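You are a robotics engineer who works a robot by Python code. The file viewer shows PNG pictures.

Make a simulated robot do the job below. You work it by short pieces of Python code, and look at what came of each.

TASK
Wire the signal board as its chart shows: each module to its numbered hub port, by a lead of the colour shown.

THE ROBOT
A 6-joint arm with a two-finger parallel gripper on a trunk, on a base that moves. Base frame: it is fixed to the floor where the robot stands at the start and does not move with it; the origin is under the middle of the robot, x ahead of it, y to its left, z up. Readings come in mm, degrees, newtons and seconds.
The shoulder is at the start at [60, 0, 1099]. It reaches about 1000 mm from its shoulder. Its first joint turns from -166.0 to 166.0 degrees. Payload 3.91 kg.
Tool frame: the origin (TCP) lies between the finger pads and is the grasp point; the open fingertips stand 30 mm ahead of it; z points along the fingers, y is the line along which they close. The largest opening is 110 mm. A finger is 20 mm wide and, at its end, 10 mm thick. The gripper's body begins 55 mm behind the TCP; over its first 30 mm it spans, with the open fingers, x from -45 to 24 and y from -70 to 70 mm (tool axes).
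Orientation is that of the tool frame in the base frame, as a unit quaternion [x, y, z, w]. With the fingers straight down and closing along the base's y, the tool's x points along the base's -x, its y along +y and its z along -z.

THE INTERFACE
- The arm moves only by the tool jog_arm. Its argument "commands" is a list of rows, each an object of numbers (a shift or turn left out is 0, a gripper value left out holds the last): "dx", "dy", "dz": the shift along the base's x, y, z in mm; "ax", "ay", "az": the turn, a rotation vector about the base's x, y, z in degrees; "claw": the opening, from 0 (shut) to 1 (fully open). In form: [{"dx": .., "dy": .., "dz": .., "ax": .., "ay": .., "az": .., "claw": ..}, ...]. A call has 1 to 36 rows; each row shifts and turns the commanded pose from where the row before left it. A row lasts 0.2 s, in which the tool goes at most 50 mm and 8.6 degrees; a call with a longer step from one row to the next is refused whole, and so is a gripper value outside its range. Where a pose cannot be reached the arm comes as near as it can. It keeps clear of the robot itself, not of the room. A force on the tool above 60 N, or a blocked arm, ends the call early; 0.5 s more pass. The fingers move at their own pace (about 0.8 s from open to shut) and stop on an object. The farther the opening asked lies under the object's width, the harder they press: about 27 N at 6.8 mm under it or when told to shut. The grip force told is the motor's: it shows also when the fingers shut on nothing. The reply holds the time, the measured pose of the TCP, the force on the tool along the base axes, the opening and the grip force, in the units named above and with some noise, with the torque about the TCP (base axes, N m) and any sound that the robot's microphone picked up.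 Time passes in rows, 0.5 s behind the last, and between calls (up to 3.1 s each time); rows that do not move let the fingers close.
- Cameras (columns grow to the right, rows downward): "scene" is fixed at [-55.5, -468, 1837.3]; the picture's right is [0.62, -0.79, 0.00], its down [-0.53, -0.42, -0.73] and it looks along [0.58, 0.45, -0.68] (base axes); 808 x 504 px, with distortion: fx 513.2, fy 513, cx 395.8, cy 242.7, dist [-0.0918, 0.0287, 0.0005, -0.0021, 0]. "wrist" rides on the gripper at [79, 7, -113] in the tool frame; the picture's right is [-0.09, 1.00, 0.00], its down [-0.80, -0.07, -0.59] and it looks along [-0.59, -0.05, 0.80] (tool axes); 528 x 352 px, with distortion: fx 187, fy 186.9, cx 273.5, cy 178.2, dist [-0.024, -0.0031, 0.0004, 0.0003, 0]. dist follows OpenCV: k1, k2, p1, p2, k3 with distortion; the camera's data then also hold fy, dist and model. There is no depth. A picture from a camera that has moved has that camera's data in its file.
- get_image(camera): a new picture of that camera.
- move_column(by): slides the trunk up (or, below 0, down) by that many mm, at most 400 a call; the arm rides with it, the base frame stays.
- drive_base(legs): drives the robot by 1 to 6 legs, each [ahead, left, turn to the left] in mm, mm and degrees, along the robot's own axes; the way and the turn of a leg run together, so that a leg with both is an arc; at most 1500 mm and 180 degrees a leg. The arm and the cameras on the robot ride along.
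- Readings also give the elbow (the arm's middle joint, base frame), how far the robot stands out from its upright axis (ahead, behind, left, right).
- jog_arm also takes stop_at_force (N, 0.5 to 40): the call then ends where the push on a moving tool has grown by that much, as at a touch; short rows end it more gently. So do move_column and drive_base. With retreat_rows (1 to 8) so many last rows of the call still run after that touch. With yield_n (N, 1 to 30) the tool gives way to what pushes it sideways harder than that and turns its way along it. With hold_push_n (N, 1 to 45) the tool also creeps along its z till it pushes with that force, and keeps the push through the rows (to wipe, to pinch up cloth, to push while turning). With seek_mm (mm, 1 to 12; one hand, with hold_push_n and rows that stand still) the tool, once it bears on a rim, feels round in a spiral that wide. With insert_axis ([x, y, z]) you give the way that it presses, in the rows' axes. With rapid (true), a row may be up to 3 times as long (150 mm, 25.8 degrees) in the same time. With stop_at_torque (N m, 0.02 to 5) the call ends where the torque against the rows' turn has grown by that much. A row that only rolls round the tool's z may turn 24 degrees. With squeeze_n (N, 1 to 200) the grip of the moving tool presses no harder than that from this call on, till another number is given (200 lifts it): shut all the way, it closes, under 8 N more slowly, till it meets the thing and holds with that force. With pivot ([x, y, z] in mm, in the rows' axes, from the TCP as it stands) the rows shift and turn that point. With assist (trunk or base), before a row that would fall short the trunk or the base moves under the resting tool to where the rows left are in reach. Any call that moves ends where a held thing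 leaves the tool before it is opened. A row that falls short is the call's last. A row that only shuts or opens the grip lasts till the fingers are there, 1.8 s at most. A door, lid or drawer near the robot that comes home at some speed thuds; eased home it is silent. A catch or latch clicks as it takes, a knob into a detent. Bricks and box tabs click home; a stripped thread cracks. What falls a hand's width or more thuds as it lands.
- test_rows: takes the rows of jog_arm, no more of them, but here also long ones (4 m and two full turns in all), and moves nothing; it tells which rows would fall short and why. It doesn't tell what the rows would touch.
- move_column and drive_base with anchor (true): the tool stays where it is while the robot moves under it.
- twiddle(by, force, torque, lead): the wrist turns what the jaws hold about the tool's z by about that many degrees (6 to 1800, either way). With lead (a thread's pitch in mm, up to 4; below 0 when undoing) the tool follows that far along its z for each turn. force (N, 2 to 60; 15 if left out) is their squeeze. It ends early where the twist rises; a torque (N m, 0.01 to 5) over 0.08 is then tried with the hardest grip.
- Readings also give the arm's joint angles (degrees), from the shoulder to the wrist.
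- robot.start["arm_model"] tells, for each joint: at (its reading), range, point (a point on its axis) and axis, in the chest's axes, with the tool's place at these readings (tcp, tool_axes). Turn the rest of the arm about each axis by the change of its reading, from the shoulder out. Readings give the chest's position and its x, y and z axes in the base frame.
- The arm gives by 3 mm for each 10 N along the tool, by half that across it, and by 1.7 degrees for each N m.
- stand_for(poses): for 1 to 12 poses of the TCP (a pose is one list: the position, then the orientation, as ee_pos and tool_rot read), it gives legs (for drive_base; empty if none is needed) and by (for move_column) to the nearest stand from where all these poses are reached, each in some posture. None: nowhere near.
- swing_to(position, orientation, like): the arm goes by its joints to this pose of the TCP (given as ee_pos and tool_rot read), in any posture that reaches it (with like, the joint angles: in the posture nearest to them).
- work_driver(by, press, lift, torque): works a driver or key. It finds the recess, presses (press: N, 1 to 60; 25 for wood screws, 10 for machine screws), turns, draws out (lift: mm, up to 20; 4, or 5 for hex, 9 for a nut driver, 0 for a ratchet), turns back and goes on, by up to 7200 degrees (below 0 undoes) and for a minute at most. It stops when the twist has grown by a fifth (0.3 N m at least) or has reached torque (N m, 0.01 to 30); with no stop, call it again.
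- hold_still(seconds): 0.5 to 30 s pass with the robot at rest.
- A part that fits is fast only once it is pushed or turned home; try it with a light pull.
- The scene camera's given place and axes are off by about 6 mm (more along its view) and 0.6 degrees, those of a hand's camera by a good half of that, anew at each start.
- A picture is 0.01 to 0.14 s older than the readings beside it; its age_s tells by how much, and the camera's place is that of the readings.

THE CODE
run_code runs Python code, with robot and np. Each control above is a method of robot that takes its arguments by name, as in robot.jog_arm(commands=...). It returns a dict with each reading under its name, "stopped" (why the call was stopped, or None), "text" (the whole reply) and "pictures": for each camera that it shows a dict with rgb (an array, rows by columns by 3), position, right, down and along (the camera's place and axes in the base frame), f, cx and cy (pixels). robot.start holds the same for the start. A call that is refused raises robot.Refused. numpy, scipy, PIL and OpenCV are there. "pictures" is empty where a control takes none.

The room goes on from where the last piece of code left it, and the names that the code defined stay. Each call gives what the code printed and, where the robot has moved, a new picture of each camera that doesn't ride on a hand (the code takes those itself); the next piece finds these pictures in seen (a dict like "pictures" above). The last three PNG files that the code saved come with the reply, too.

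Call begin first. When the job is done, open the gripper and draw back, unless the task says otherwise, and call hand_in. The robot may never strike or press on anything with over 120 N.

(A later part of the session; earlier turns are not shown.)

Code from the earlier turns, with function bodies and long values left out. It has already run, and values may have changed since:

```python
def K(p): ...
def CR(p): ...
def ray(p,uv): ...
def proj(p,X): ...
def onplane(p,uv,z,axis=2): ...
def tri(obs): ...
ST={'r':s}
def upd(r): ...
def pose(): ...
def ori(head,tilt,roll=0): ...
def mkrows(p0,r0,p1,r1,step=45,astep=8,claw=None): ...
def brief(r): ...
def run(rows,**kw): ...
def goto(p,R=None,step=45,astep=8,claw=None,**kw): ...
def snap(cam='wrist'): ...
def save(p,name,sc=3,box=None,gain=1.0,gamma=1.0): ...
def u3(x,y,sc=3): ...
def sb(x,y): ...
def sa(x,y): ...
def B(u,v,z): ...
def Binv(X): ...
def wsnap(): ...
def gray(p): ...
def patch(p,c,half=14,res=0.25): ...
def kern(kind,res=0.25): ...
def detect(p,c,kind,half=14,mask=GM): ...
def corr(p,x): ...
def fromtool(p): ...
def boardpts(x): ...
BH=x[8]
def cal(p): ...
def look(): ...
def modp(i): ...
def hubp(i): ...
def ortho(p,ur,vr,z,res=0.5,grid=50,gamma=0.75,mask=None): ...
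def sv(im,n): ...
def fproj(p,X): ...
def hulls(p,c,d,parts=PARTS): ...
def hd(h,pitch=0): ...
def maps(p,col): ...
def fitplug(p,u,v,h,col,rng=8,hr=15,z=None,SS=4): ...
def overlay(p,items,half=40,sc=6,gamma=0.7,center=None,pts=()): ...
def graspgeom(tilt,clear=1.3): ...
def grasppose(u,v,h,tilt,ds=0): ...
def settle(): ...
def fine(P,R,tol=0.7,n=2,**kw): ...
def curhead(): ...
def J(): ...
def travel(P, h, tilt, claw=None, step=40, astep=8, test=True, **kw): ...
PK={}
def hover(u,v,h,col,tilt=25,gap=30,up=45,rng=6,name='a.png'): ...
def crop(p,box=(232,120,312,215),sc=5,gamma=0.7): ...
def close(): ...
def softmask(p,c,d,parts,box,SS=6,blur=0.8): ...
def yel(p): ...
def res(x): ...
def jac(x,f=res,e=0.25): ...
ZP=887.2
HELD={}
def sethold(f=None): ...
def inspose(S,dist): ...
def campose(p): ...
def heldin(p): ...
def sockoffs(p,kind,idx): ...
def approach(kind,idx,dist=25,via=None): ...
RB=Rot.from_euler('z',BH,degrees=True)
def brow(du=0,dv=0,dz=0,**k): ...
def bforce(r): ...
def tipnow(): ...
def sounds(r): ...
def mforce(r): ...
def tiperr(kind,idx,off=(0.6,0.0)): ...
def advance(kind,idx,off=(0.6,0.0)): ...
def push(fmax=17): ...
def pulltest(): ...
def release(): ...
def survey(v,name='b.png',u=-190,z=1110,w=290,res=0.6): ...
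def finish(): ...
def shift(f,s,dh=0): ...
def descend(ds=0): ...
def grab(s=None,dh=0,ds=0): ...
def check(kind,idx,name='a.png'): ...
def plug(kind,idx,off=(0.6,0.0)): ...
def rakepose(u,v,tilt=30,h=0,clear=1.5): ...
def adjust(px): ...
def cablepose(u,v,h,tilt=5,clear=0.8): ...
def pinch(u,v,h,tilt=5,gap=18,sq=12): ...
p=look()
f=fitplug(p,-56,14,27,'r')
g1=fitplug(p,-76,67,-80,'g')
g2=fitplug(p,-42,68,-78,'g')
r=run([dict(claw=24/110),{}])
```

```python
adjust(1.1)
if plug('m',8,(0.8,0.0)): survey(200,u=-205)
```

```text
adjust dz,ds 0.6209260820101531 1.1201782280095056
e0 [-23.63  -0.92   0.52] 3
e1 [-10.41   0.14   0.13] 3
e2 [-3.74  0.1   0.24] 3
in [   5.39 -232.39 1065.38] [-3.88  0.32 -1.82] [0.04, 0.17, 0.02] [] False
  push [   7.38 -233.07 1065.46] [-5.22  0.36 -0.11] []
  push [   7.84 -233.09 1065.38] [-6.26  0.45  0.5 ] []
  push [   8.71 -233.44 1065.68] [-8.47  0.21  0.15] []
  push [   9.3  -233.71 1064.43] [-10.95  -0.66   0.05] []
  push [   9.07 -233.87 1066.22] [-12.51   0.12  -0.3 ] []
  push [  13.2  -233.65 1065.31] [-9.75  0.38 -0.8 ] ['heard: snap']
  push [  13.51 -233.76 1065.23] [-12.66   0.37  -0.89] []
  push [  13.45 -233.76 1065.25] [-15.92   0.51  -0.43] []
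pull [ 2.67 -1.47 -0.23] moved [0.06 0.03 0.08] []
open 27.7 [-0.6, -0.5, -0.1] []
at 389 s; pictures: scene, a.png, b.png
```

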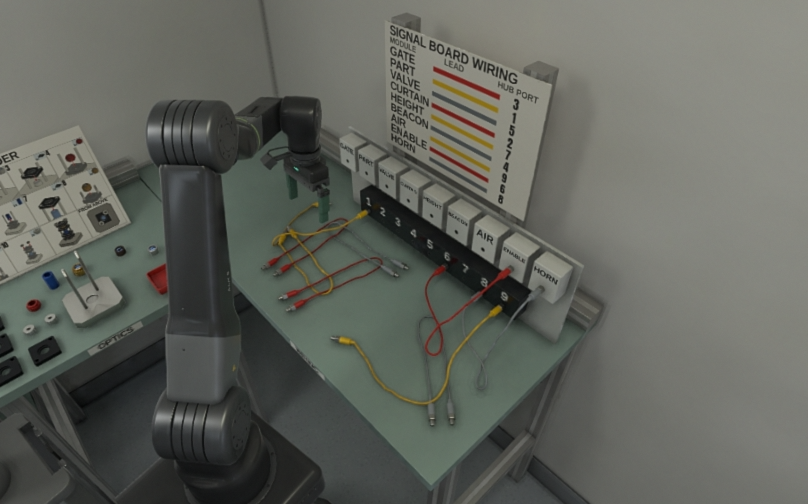

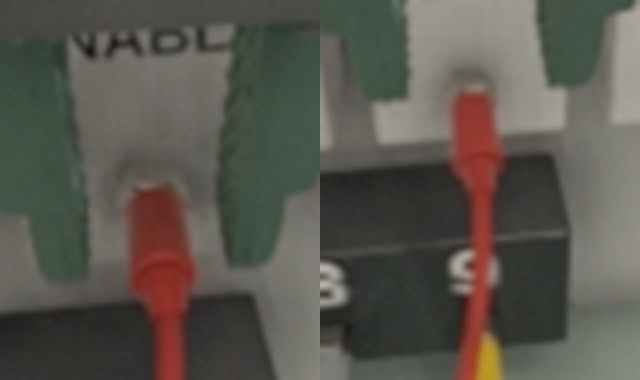

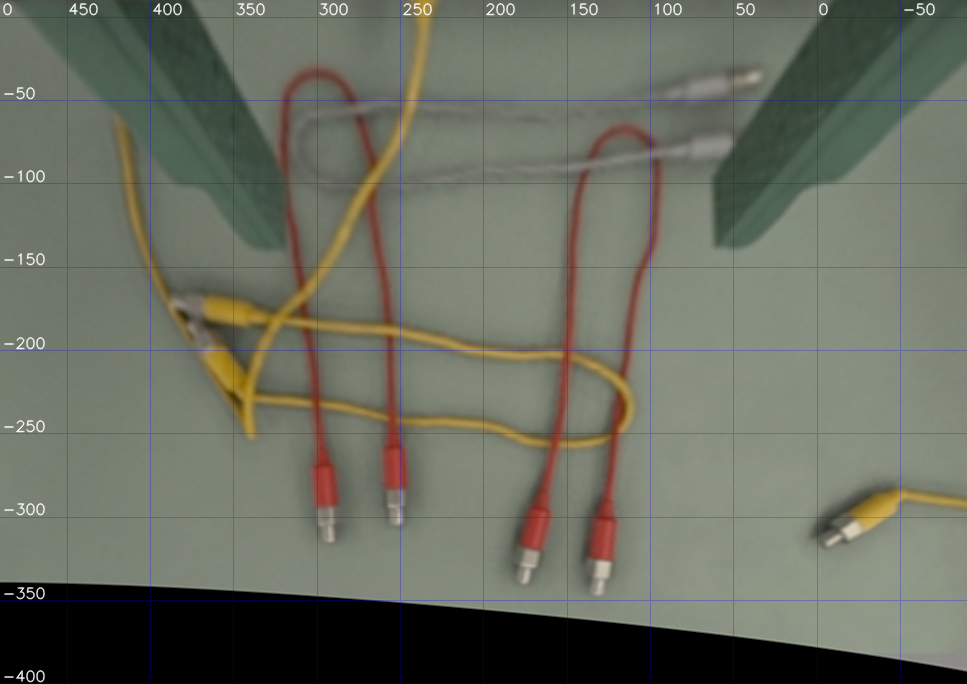

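```python
travel(B(-120,80,1020),-81,25,claw=26/110)
hover(-77,68.8,-81,'g',gap=26);
```

```text
fit [-77.   65.2 -81.6] t=393.5 pos=[652.7, 119.2, 956.6] F=[0.1, -0.3, 0.9] T=[-0.01, 0.01, -0.01] gap=25.5 grip=0.1 J=[-24.5, 58.5, 0.0, 66.0, -24.3, 68.6, 127.3] stop=None
at 393 s; pictures: scene, a.png
```

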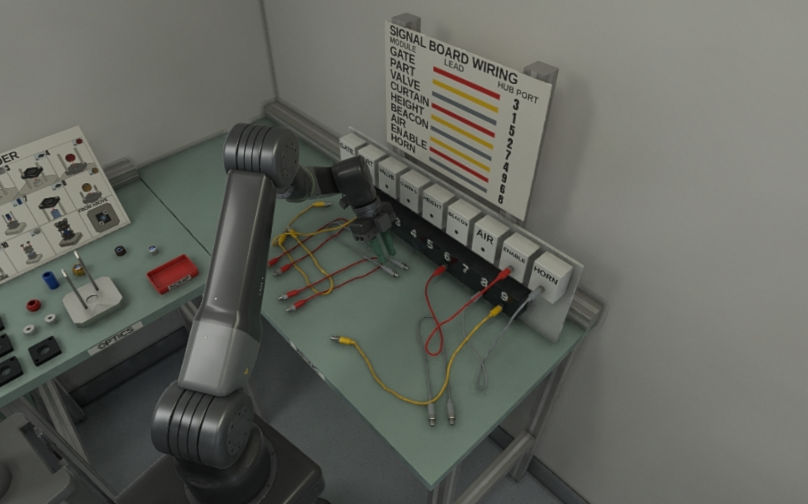

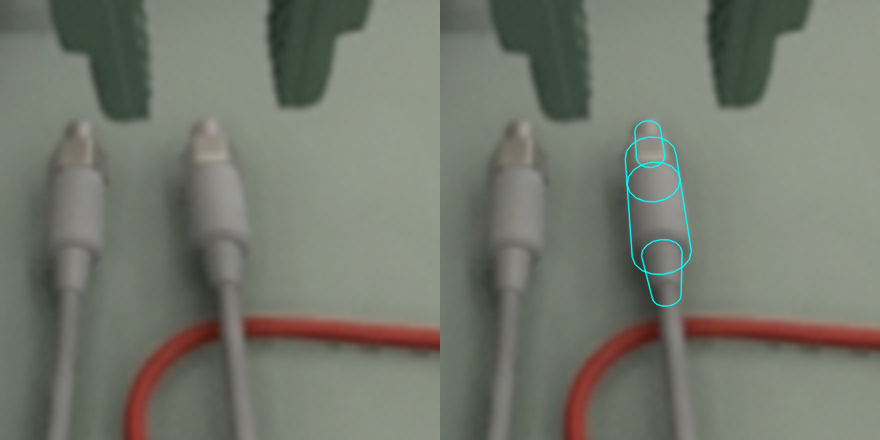

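```python
def place(u,v,h,gap=26):
    R=ori(BH+h,HELD['tilt']); P=B(u,v,ZP+0.5)-R.apply(HELD['c'])
    travel(P+[0,0,20],h,HELD['tilt'],step=12,astep=4)
    r=goto(P,R,step=3,stop_at_force=3); print('placed',brief(r))
    r=run([dict(claw=gap/110),{},{}]); r=run([dict(dz=10)]*6)
grab()
place(-155,62,-103)
travel(B(-140,60,1000),0,15,claw=0.8); settle(); p=look()
sv(ortho(p,(-220,0),(-40,200),ZP,res=0.35,grid=20),'a.png')
```

```text
down [-0.26  0.61  0.2 ] [-0.3, 0.2, -0.7] [-24.1, 62.0, 0.0, 67.2, -25.3, 63.9, 129.3]
closed t=398.8 pos=[651.6, 115.2, 912.9] F=[0.1, 0.1, 1.4] T=[-0.05, 0.02, -0.02] gap=12.7 grip=27.1 J=[-24.2, 62.0, 0.0, 67.1, -25.3, 64.1, 129.3] stop=None
{'c': array([ 2.53,  2.  , 27.14]), 'd': array([-0.91,  0.  ,  0.42]), 'tilt': np.float64(25.023136601237244), 'col': 'g'}
placed t=403.6 pos=[577.3, 125.5, 913.9] F=[-0.2, 0.3, -0.5] T=[0.02, -0.01, -0.01] gap=12.7 grip=27.1 J=[-26.4, 58.3, 0.0, 74.6, -17.6, 67.5, 148.8] stop=None
at 411 s; pictures: scene, a.png
```

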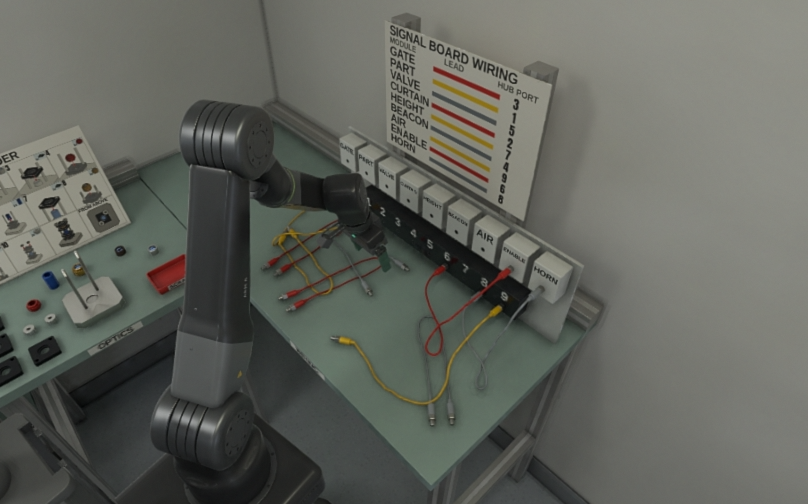

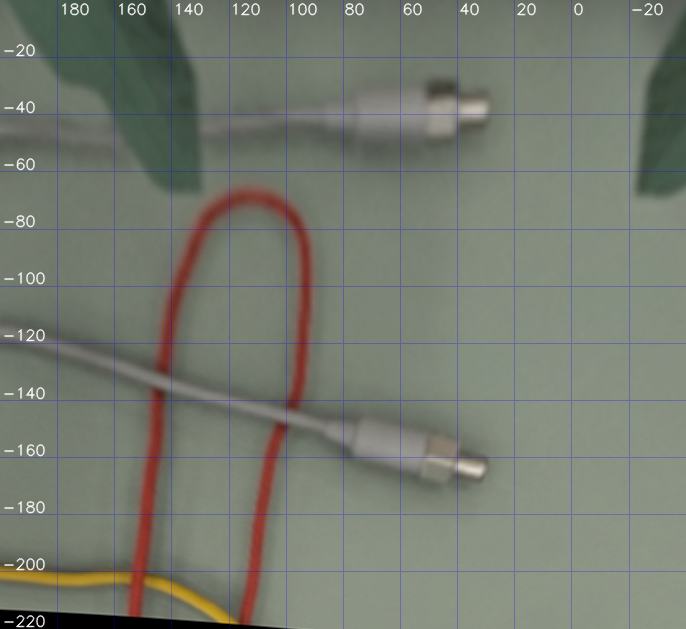

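```python
P,R=rakepose(-23,58)
travel(P+RB.apply([-40,0,24]),0,30,claw=11/110,step=20); run([dict(claw=11/110),{}])
r=goto(P+[0,0,22],R,step=8,stop_at_force=5); print(brief(r))
r=fine(P+[0,0,22],R,n=1)
r=goto(P,R,step=3,stop_at_force=5); print(brief(r),np.array(r['ee_pos'])-P)
p2=look()
if not r['stopped']:
    r=run([brow(-4)]*11+[{}],stop_at_force=8); print(brief(r))
    p3=look()
    r=run([brow(3,0,2)]*2+[brow(0,0,15)]*3); 
    travel(B(-110,60,1000),0,15,claw=0.8); settle(); p=look(); ST['sv']=p
    f=fitplug(p,-77,60,-90,'g',rng=10,hr=20); print(f)
    sv(np.hstack([crop(q,box=(212,100,332,215),sc=3) for q in (p2,p3)]),'a.png')
    sv(ortho(p,(-200,0),(-20,200),ZP,res=0.4,grid=20),'b.png')
```

```text
t=415.5 pos=[700.5, 89.8, 933.4] F=[0.6, 0.7, -1.2] T=[-0.03, 0.0, -0.02] gap=10.7 grip=0.0 J=[-15.8, 54.1, 0.0, 86.5, -47.8, 17.1, 69.1] stop=None
t=418.0 pos=[701.2, 88.1, 910.8] F=[-0.7, -0.2, -0.2] T=[0.0, -0.01, 0.0] gap=10.7 grip=0.2 J=[-15.1, 56.5, 0.0, 87.1, -55.1, 15.0, 76.0] stop=None [ 1.64 -0.52 -1.66]
t=420.6 pos=[657.8, 97.4, 912.6] F=[0.7, 0.7, 1.8] T=[0.03, 0.01, -0.01] gap=10.8 grip=0.3 J=[-14.3, 53.5, 0.0, 96.5, -80.0, 12.1, 101.0] stop=None
[ -78.5    63.97 -109.4 ]
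at 425 s; pictures: scene, a.png, b.png
```

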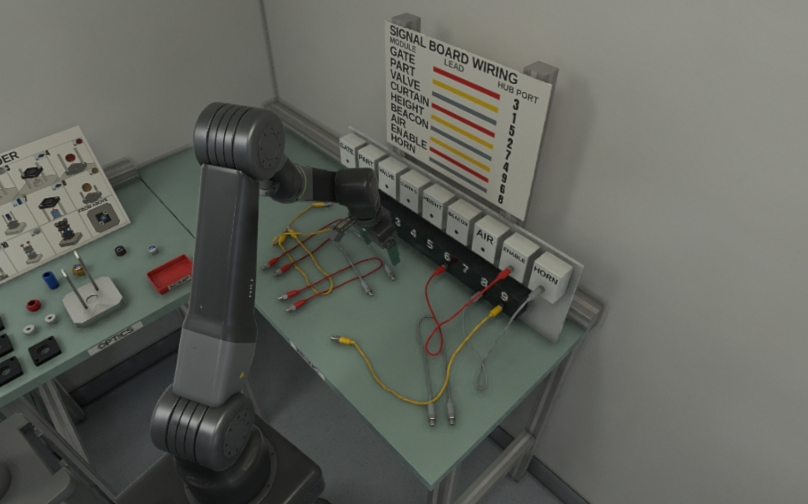

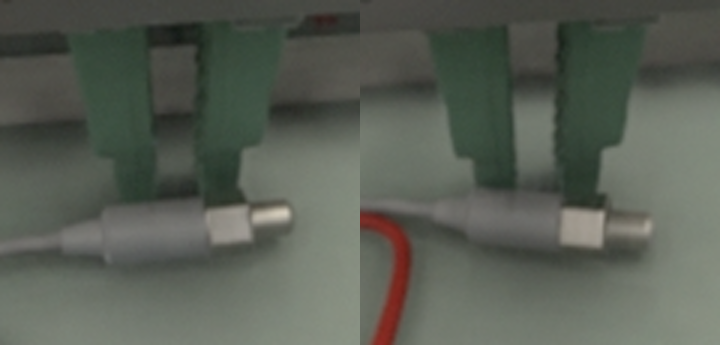

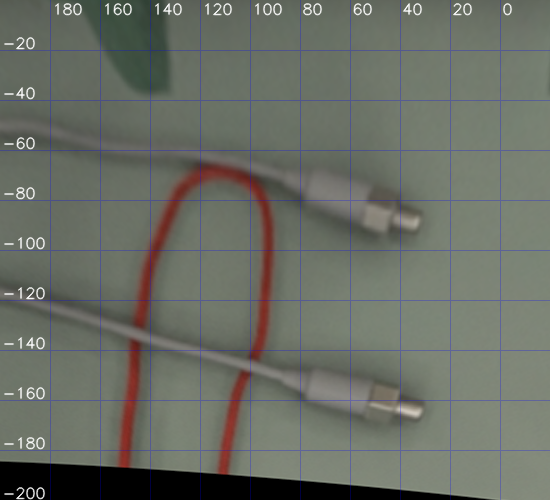

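```python
travel(B(-130,70,1020),-86,25,claw=31/110)
P,R=grasppose(-78.5,64,-86,25)
travel(P+[0,0,45],-86,25,step=10); settle(); p=look(); f=fitplug(p,-78.5,64,-106,'g',rng=5,hr=10); print(f)
im=overlay(p,[(B(f[0],f[1],ZP),hd(f[2]))],half=45,sc=4)
PK.update(f=np.array([f[0],f[1],-86]),col='g',tilt=25,gap=31,ph=p)
descend(); close(); sethold()
PK['i0']=overlay(PK['p1'],[heldin(PK['p1'])],half=36,sc=5,center=(272,165))
sv(np.vstack([im,PK['i0']]),'a.png')
```

```text
[ -77.9   60.2 -108.6]
down [-0.79 -0.73 -2.  ] [-0.4, 0.7, 0.0] [-23.6, 62.7, 0.0, 65.8, -24.1, 66.2, 132.0]
closed t=434.5 pos=[652.3, 111.5, 912.0] F=[-0.3, -0.1, 2.8] T=[-0.1, 0.05, -0.03] gap=13.0 grip=26.7 J=[-23.6, 62.5, 0.0, 66.0, -24.1, 65.9, 132.1] stop=None
{'c': array([ 1.77,  2.  , 26.74]), 'd': array([-0.91,  0.  ,  0.42]), 'tilt': np.float64(25.043935365727695), 'col': 'g'}
at 435 s; pictures: scene, a.png
```

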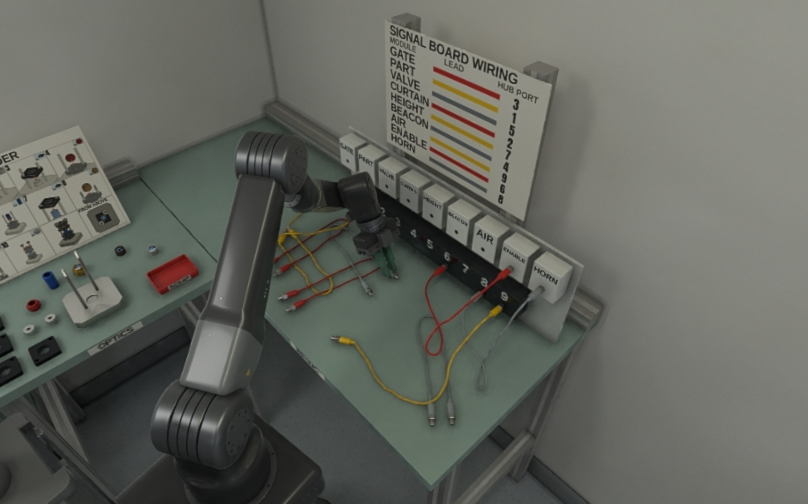

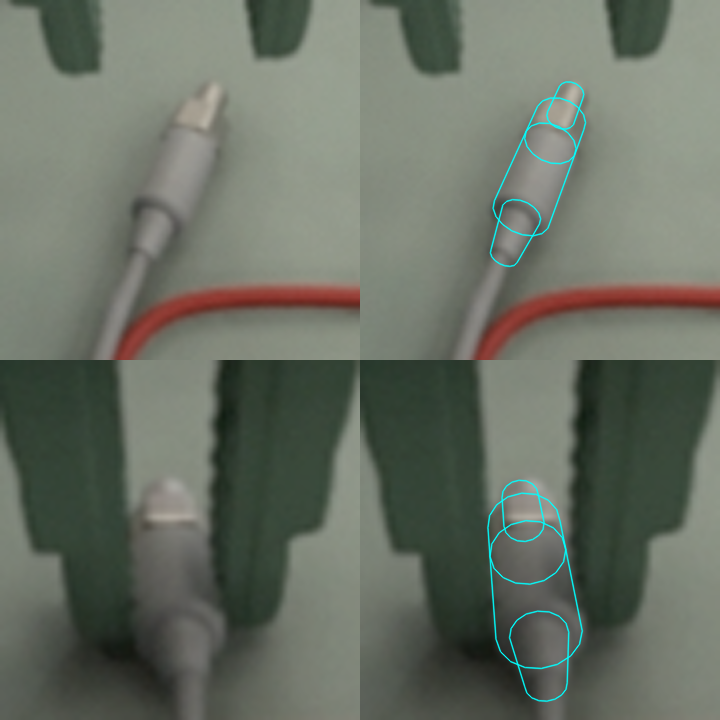

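```python
run([brow(-2,0,10)]*5)
travel(B(-95,10,985),0,HELD['tilt'],step=15,astep=5)
approach('h',5);
```

```text
t=442.5 pos=[652.0, 38.2, 967.1] F=[0.5, 0.3, 0.1] T=[-0.03, -0.01, -0.02] gap=12.9 grip=26.5 J=[-12.6, 46.3, 0.0, 90.8, -25.7, 21.9, 44.4] stop=None
tip-socket [-24.83  -0.04  -1.47] offs {2: [0.0, 0.0, 0.9], 3: [0.0, -0.2, 0.9], 4: [0.3, 0.0, 0.9], 5: [-0.3, -0.2, 0.7], 7: [0.3, 0.0, 0.9]}
at 443 s; pictures: scene, a.png
```

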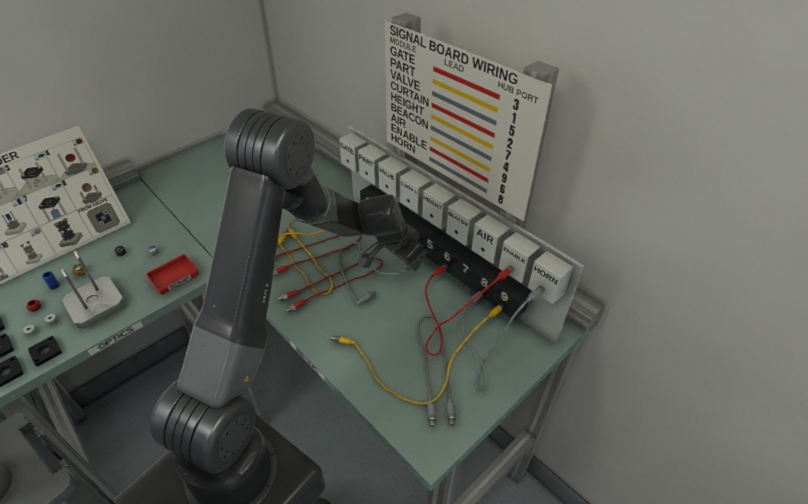

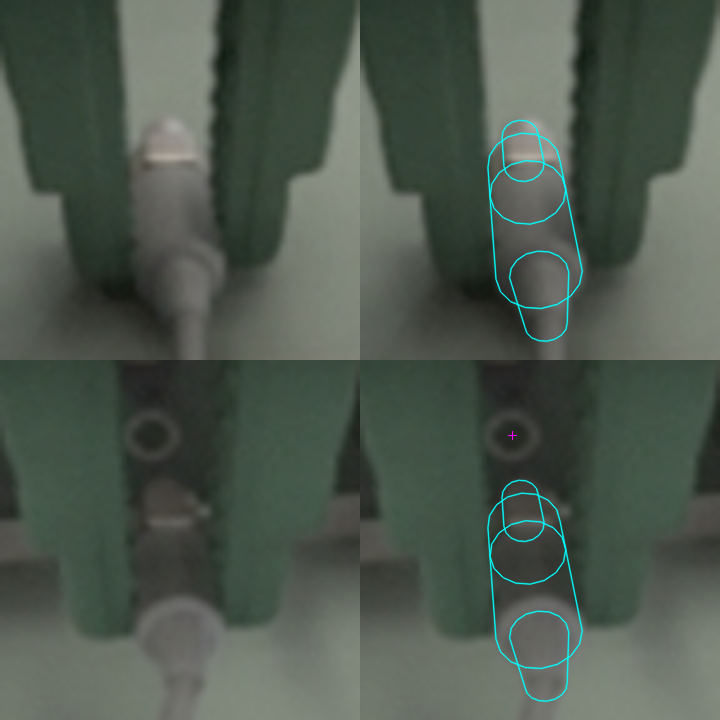

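```python
adjust(0.3)
if plug('h',5,(1.1,0.0)): survey(200,u=-205)
```

```text
adjust dz,ds 0.18089906438146292 0.29976464953322546
e0 [-24.52  -1.39  -1.29] 3
e1 [-11.43  -0.71   0.08] 3
e2 [-3.73  0.51  0.35] 3
in [  5.96   1.24 942.47] [-3.57 -0.18  0.34] [0.05, 0.08, -0.03] [] False
  push [  7.93   1.17 943.16] [-5.8  -0.22 -0.24] []
  push [  7.44   1.66 943.15] [-8.57 -0.87  0.24] []
  push [  7.87   1.46 943.09] [-9.76  0.02  0.4 ] []
  push [ 10.63   1.94 942.59] [-10.89  -0.05  -0.2 ] []
  push [ 11.48   1.64 943.19] [-9.81 -1.25 -0.14] ['heard: snap']
  push [ 11.86   0.36 943.11] [-11.23  -1.58  -0.33] []
  push [ 11.97   0.42 943.2 ] [-14.03  -0.39   0.33] []
pull [ 5.46 -1.57 -1.11] moved [-0.05 -0.02  0.19] []
open 27.8 [-1.5, -0.4, 0.3] []
at 466 s; pictures: scene, a.png, b.png
```

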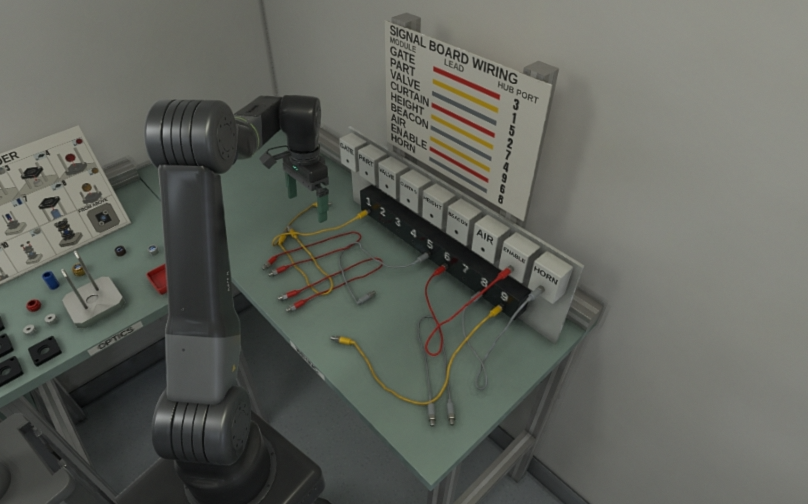

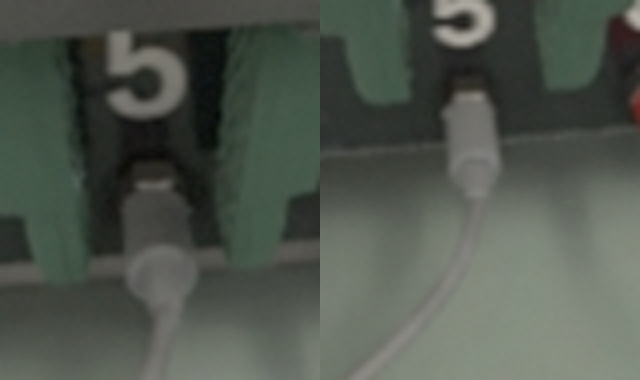

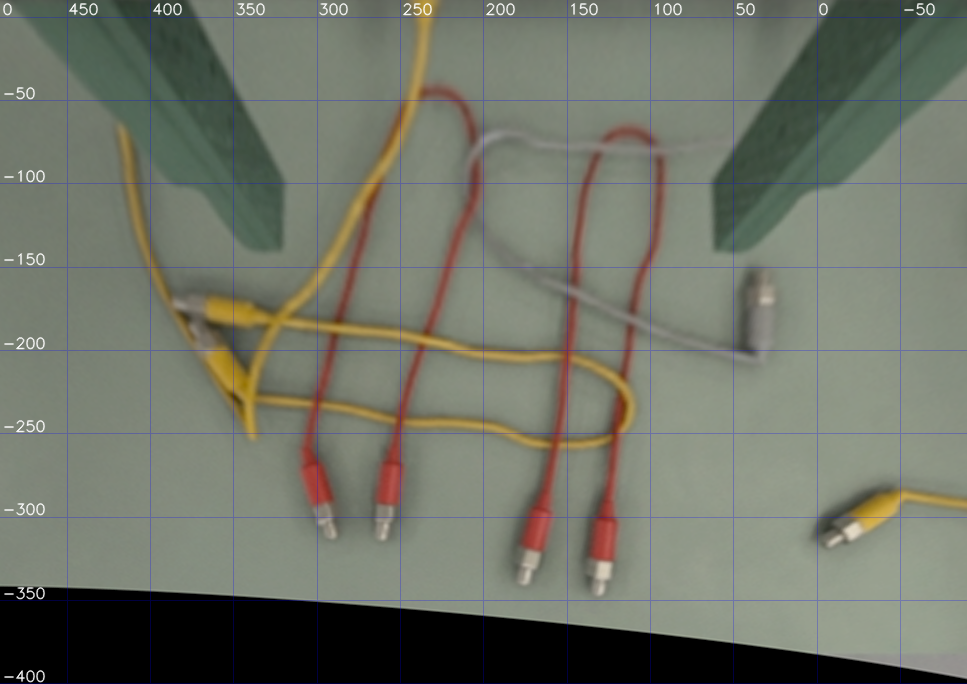

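```python
p=ST['sv']; f=fitplug(p,-305,167,166,'r'); print(f)
travel(B(-280,170,1060),90,10,claw=28/110)
travel(B(-295,167,1020),f[2],25)
hover(*f,'r',gap=28);
```

```text
[-306.4  168.   166. ]
fit [-307.5  164.7  166. ] t=472.4 pos=[452.3, 244.4, 957.2] F=[0.1, -0.6, -0.6] T=[-0.01, -0.02, -0.02] gap=27.8 grip=0.1 J=[-30.7, 47.0, 0.0, 82.3, 21.9, 67.5, -136.9] stop=None
at 472 s; pictures: scene, a.png
```

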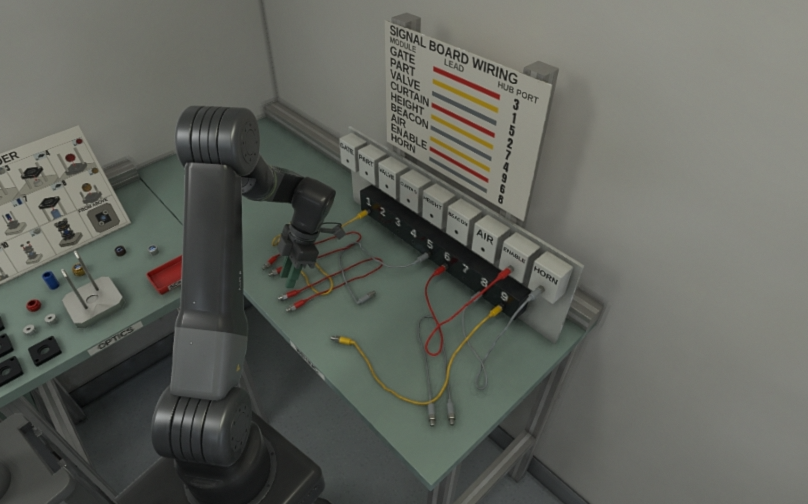

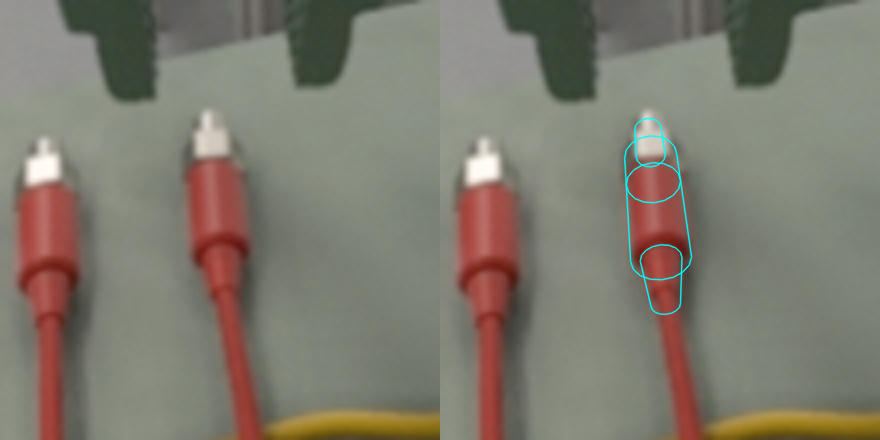

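```python
grab(s=2.8)
t=HELD['tilt']
travel(B(-260,190,1000),140,t,step=12,astep=5)
travel(B(-190,205,1020),70,t,step=12,astep=5)
travel(B(-110,178,990),0,t,step=12,astep=5)
approach('h',2);
```

```text
down [-0.75  2.01 -0.1 ] [0.4, -0.7, 0.2] [-30.7, 51.5, 0.0, 83.3, 23.0, 62.2, -139.3]
closed t=477.1 pos=[449.4, 244.7, 912.8] F=[0.3, -0.5, 0.3] T=[0.01, 0.03, -0.01] gap=13.0 grip=27.2 J=[-30.8, 51.5, 0.0, 83.2, 23.0, 62.3, -139.2] stop=None
{'c': array([ 3.72,  2.  , 26.36]), 'd': array([-0.91,  0.  ,  0.42]), 'tilt': np.float64(24.96103786701158), 'col': 'r'}
t=489.5 pos=[683.6, 208.6, 968.3] F=[-0.1, -0.7, 0.7] T=[-0.03, -0.02, -0.01] gap=13.0 grip=27.1 J=[-28.2, 52.8, 0.0, 76.3, -27.7, 33.8, 58.8] stop=None
tip-socket [-24.69  -0.2   -0.31] offs {3: [-0.3, -0.8, 0.9], 4: [-0.5, -0.8, 0.9]}
at 490 s; pictures: scene, a.png
```

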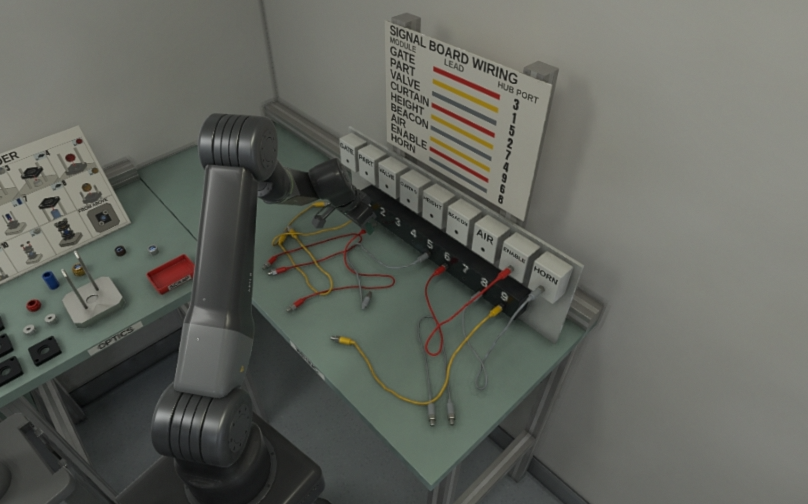

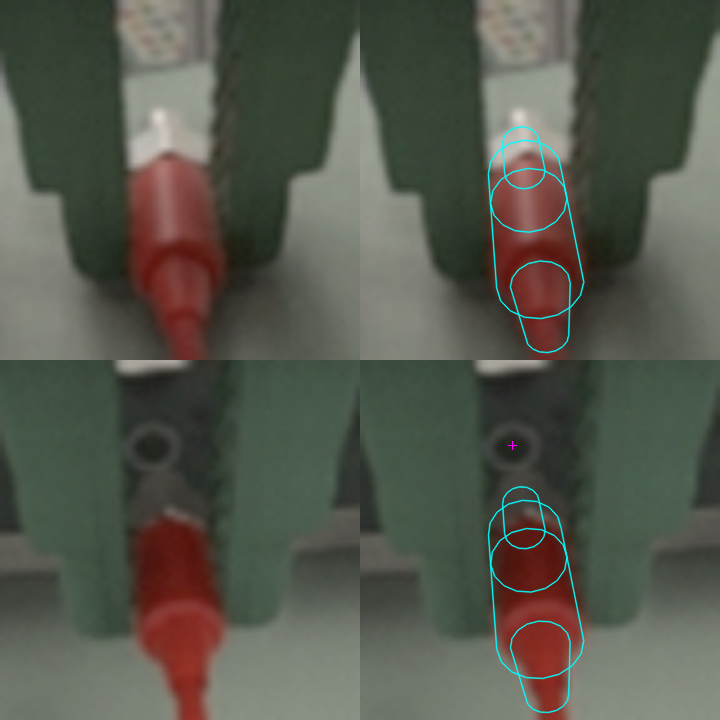

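```python
adjust(3.0)
if plug('h',2,(0.7,0.0)): survey(200,u=-205)
```

```text
adjust dz,ds 1.76932090130999 2.9895721486781914
e0 [-21.69  -0.52   2.2 ] 2
e1 [-9.9  -0.14 -0.01] 2
e2 [-4.22  0.5   0.13] 2
in [  6.05 174.37 940.3 ] [-1.14 -0.11 -2.28] [0.03, 0.13, 0.04] [] False
  push [  5.6  174.83 940.91] [-3.39  0.52 -2.72] []
  push [  8.45 174.2  940.51] [-3.85  0.75 -2.54] []
  push [  9.29 174.58 941.62] [-5.7  -0.88 -2.15] []
  push [ 10.07 174.45 940.64] [-7.69 -0.89 -1.52] []
  push [ 10.45 174.38 940.55] [-9.12 -0.24 -1.64] []
  push [ 12.69 174.86 941.22] [-8.93 -0.65 -1.2 ] []
  push [ 15.44 175.44 941.45] [-9.   -1.74 -2.3 ] ['heard: snap']
  push [ 15.04 174.18 941.25] [-10.11  -2.21  -1.16] []
  push [ 15.04 174.12 941.25] [-13.64  -0.5   -0.84] []
pull [ 4.53  0.24 -1.66] moved [-0.    0.16  0.12] []
open 28.4 [-0.4, 0.1, -0.5] []
at 514 s; pictures: scene, a.png, b.png
```

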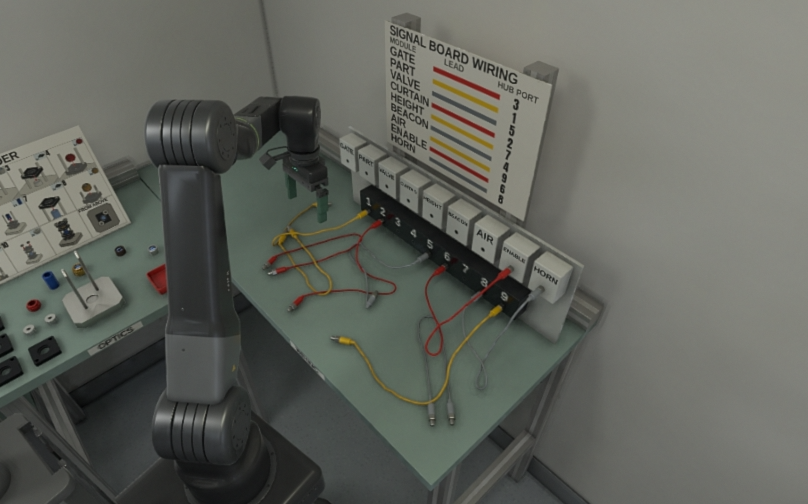

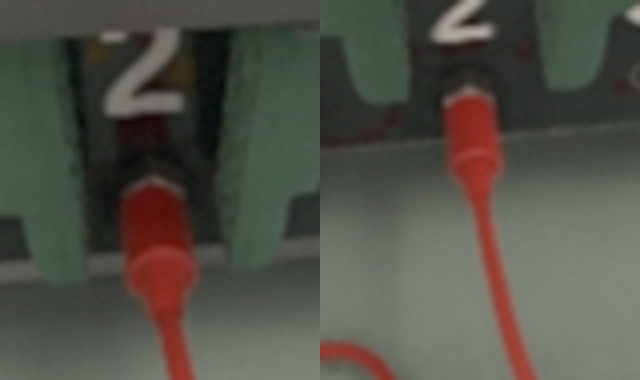

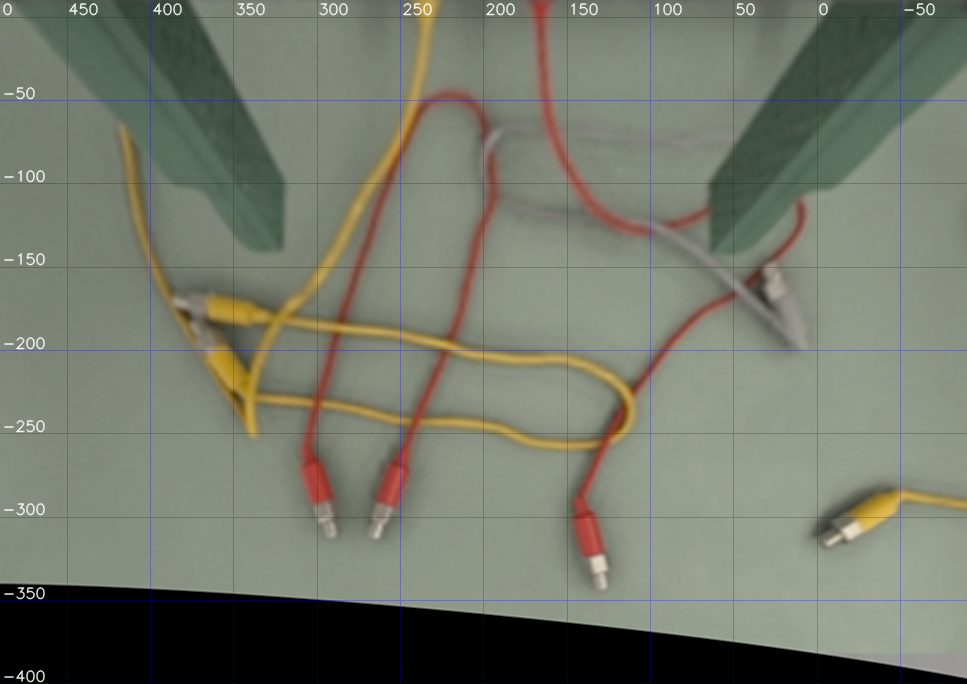

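```python
travel(B(-110,390,1010),-10,15,claw=0.8); settle(); p=look()
f=fitplug(p,-42,405,-45,'y',rng=10,hr=20); print(f)
sv(ortho(p,(-200,20),(300,500),ZP,res=0.4,grid=20),'a.png')
for h in (f[2],f[2]+10,f[2]+20):
    P,R=grasppose(f[0],f[1],h,25); p0,r0=pose()
    print(h,robot.test_rows(commands=mkrows(p0,r0,P+[0,0,45],R)+[dict(dz=-45)])['text'])
```

```text
[-43.2 404.6 -36.8]
-36.8 would fall short: row 4 (row 4: joint 3 at its end (1 is at the shoulder); short by 5.0 mm and 1.0 degrees; no clear posture reaches the last pose from here; it does with the base 100.0 mm ahead and 0.0 to the left; it does with the tool turned by [29.0, 1.0, 9.0] degrees about the base axes; with assist the robot looks for a place from which the rows are in reach)
-26.799999999999997 every row is in reach
-16.799999999999997 every row is in reach
at 516 s; pictures: scene, a.png
```

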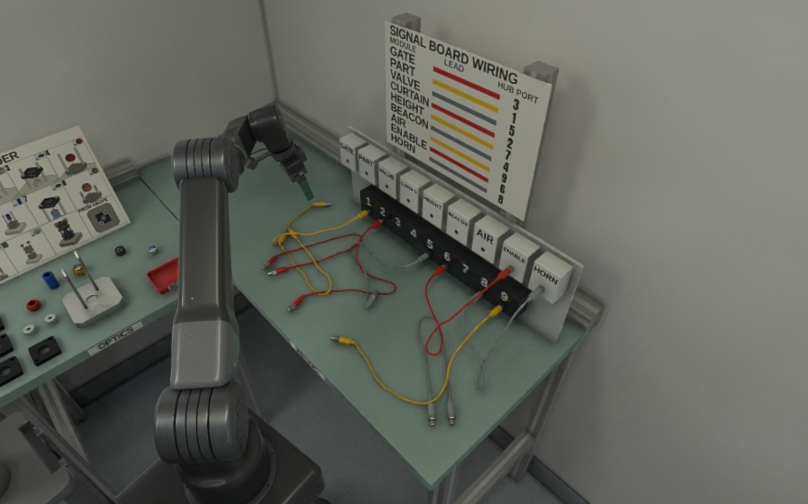

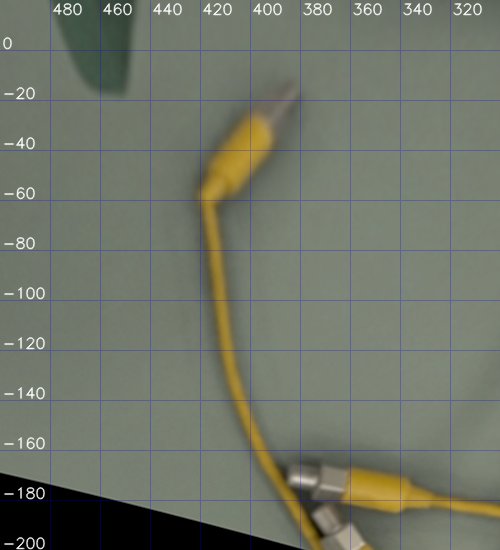

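```python
def hover2(f,hh,col,tilt=25,gap=30,rng=6,up=45):
    P,R=grasppose(f[0],f[1],hh,tilt)
    travel(P+[0,0,up],hh,tilt,claw=gap/110,step=20); run([dict(claw=gap/110),{}]); settle(); p=look()
    f=fitplug(p,*f,col,rng=rng,hr=10); print(f,brief(ST['r']))
    im=overlay(p,[(B(f[0],f[1],ZP),hd(f[2]))],half=45,sc=4)
    f=shift(f,0 if col=='g' else 2.6)
    PK.update(f=np.array([f[0],f[1],hh]),col=col,tilt=tilt,gap=gap,ph=p,ih=im)
    return im
im=hover2(f,-22,'y')
descend(); close(); sethold()
PK['i0']=overlay(PK['p1'],[heldin(PK['p1'])],half=36,sc=5,center=(272,165))
sv(np.vstack([im,PK['i0']]),'a.png')
```

```text
[-43.1 404.9 -37.8] t=518.6 pos=[736.4, 438.6, 958.3] F=[0.5, 0.3, 0.4] T=[-0.02, 0.04, 0.01] gap=29.7 grip=0.1 J=[-43.1, 80.2, 0.0, 18.6, -25.1, 75.4, 80.3] stop=None
down [ 1.16  0.7  -0.8 ] [0.3, -0.9, 0.6] [-42.9, 84.0, 0.0, 17.6, -25.3, 73.4, 81.1]
closed t=523.7 pos=[740.2, 436.6, 913.2] F=[0.0, -0.3, 2.1] T=[-0.02, -0.03, 0.02] gap=13.0 grip=26.9 J=[-42.9, 84.1, 0.0, 17.2, -25.4, 73.8, 81.0] stop=None
{'c': array([ 3.65,  2.  , 27.5 ]), 'd': array([-0.91,  0.  ,  0.42]), 'tilt': np.float64(25.047212985848223), 'col': 'y'}
at 524 s; pictures: scene, a.png
```

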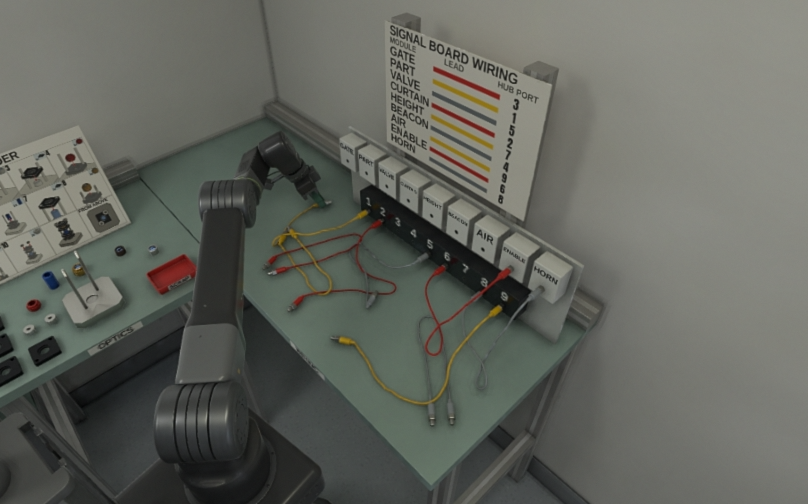

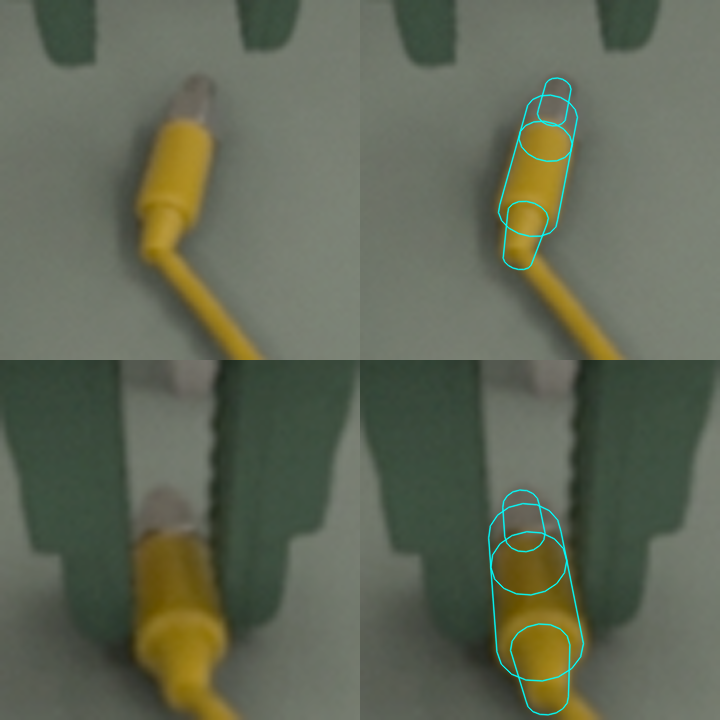

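```python
t=HELD['tilt']
run([brow(-3,0,10)]*4)
travel(B(-150,440,1080),-10,t,step=12,astep=5)
r=travel(B(-180,400,1260),0,t,step=12,astep=5,stop_at_force=6); print(brief(r))
save(snap('scene'),'a.png',sc=4,box=(220,130,420,330),gamma=0.8);
```

```text
t=536.3 pos=[607.7, 454.5, 1259.7] F=[0.5, 0.1, -0.4] T=[-0.03, -0.01, 0.0] gap=13.0 grip=27.7 J=[-50.6, 49.1, 0.0, 32.2, -21.6, 85.7, 59.5] stop=None
at 536 s; pictures: scene, a.png
```

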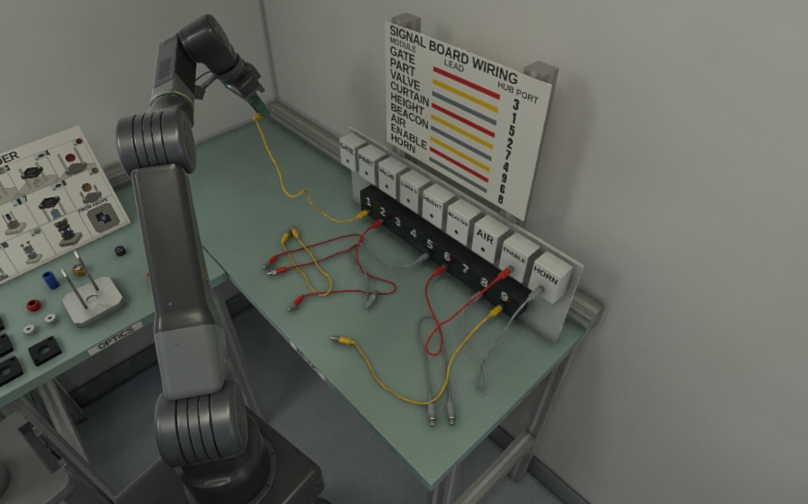

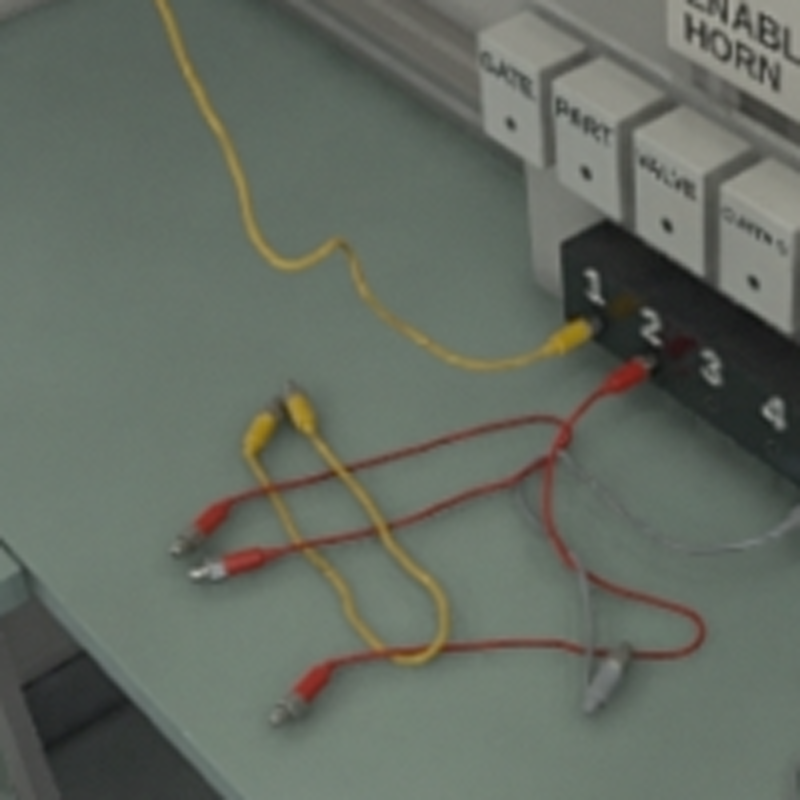

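```python
travel(B(-85,420,1200),0,t,step=12,astep=5)
travel(B(-70,430,1095),0,t,step=12,astep=5)
travel(B(-75,250,1095),0,t,step=12,astep=5)
approach('m',2);
```

```text
t=548.6 pos=[691.1, 267.2, 1092.1] F=[-0.4, 0.6, -0.4] T=[0.01, 0.0, -0.02] gap=12.6 grip=27.3 J=[-33.0, 47.2, 0.0, 62.8, -21.0, 53.2, 52.8] stop=None
tip-socket [-26.18  -1.54  -0.58] offs {1: [0.3, 0.0, 1.0], 3: [0.2, -0.2, 1.0], 4: [0.2, -0.2, 1.0], 5: [0.5, -0.5, 1.0]}
at 549 s; pictures: scene, a.png
```

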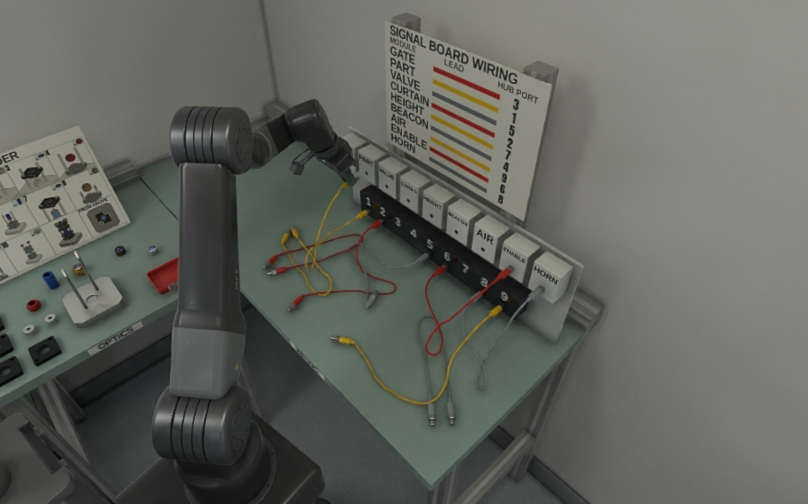

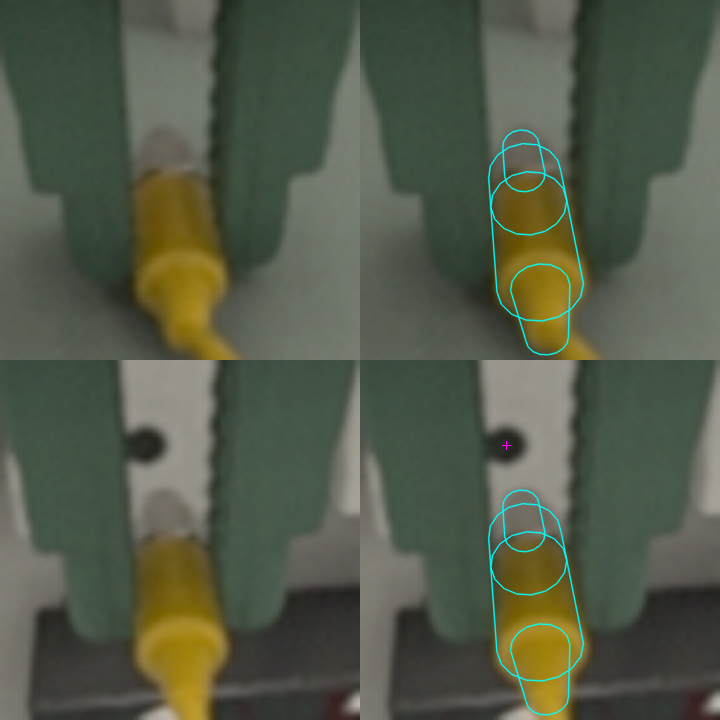

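```python
if plug('m',2,(0.7,0.0)): survey(200,u=-205,z=1130)
```

```text
e0 [-26.18  -2.49  -0.33] 3
e1 [-8.93 -0.28 -0.27] 3
e2 [-4.91  0.48  0.14] 3
in [   6.33  234.75 1064.79] [-4.33 -0.78  0.17] [0.03, 0.12, -0.06] [] False
  push [   6.77  234.74 1064.79] [-6.14 -1.    0.18] []
  push [   6.99  234.54 1065.93] [-7.94 -0.52 -0.06] []
  push [   7.74  234.2  1064.87] [-10.88  -1.59  -0.53] []
  push [  10.13  234.2  1065.25] [-10.29  -1.26  -0.66] []
  push [  13.03  234.73 1066.33] [-8.95 -1.12  0.01] ['heard: snap']
  push [  13.17  234.76 1066.35] [-11.81  -2.52  -0.15] []
  push [  13.14  234.97 1066.27] [-16.71  -1.46  -0.12] []
pull [5.09 0.66 0.02] moved [-0.03  0.05  0.15] []
open 28.4 [0.0, 0.7, -0.1] []
at 571 s; pictures: scene, a.png, b.png
```

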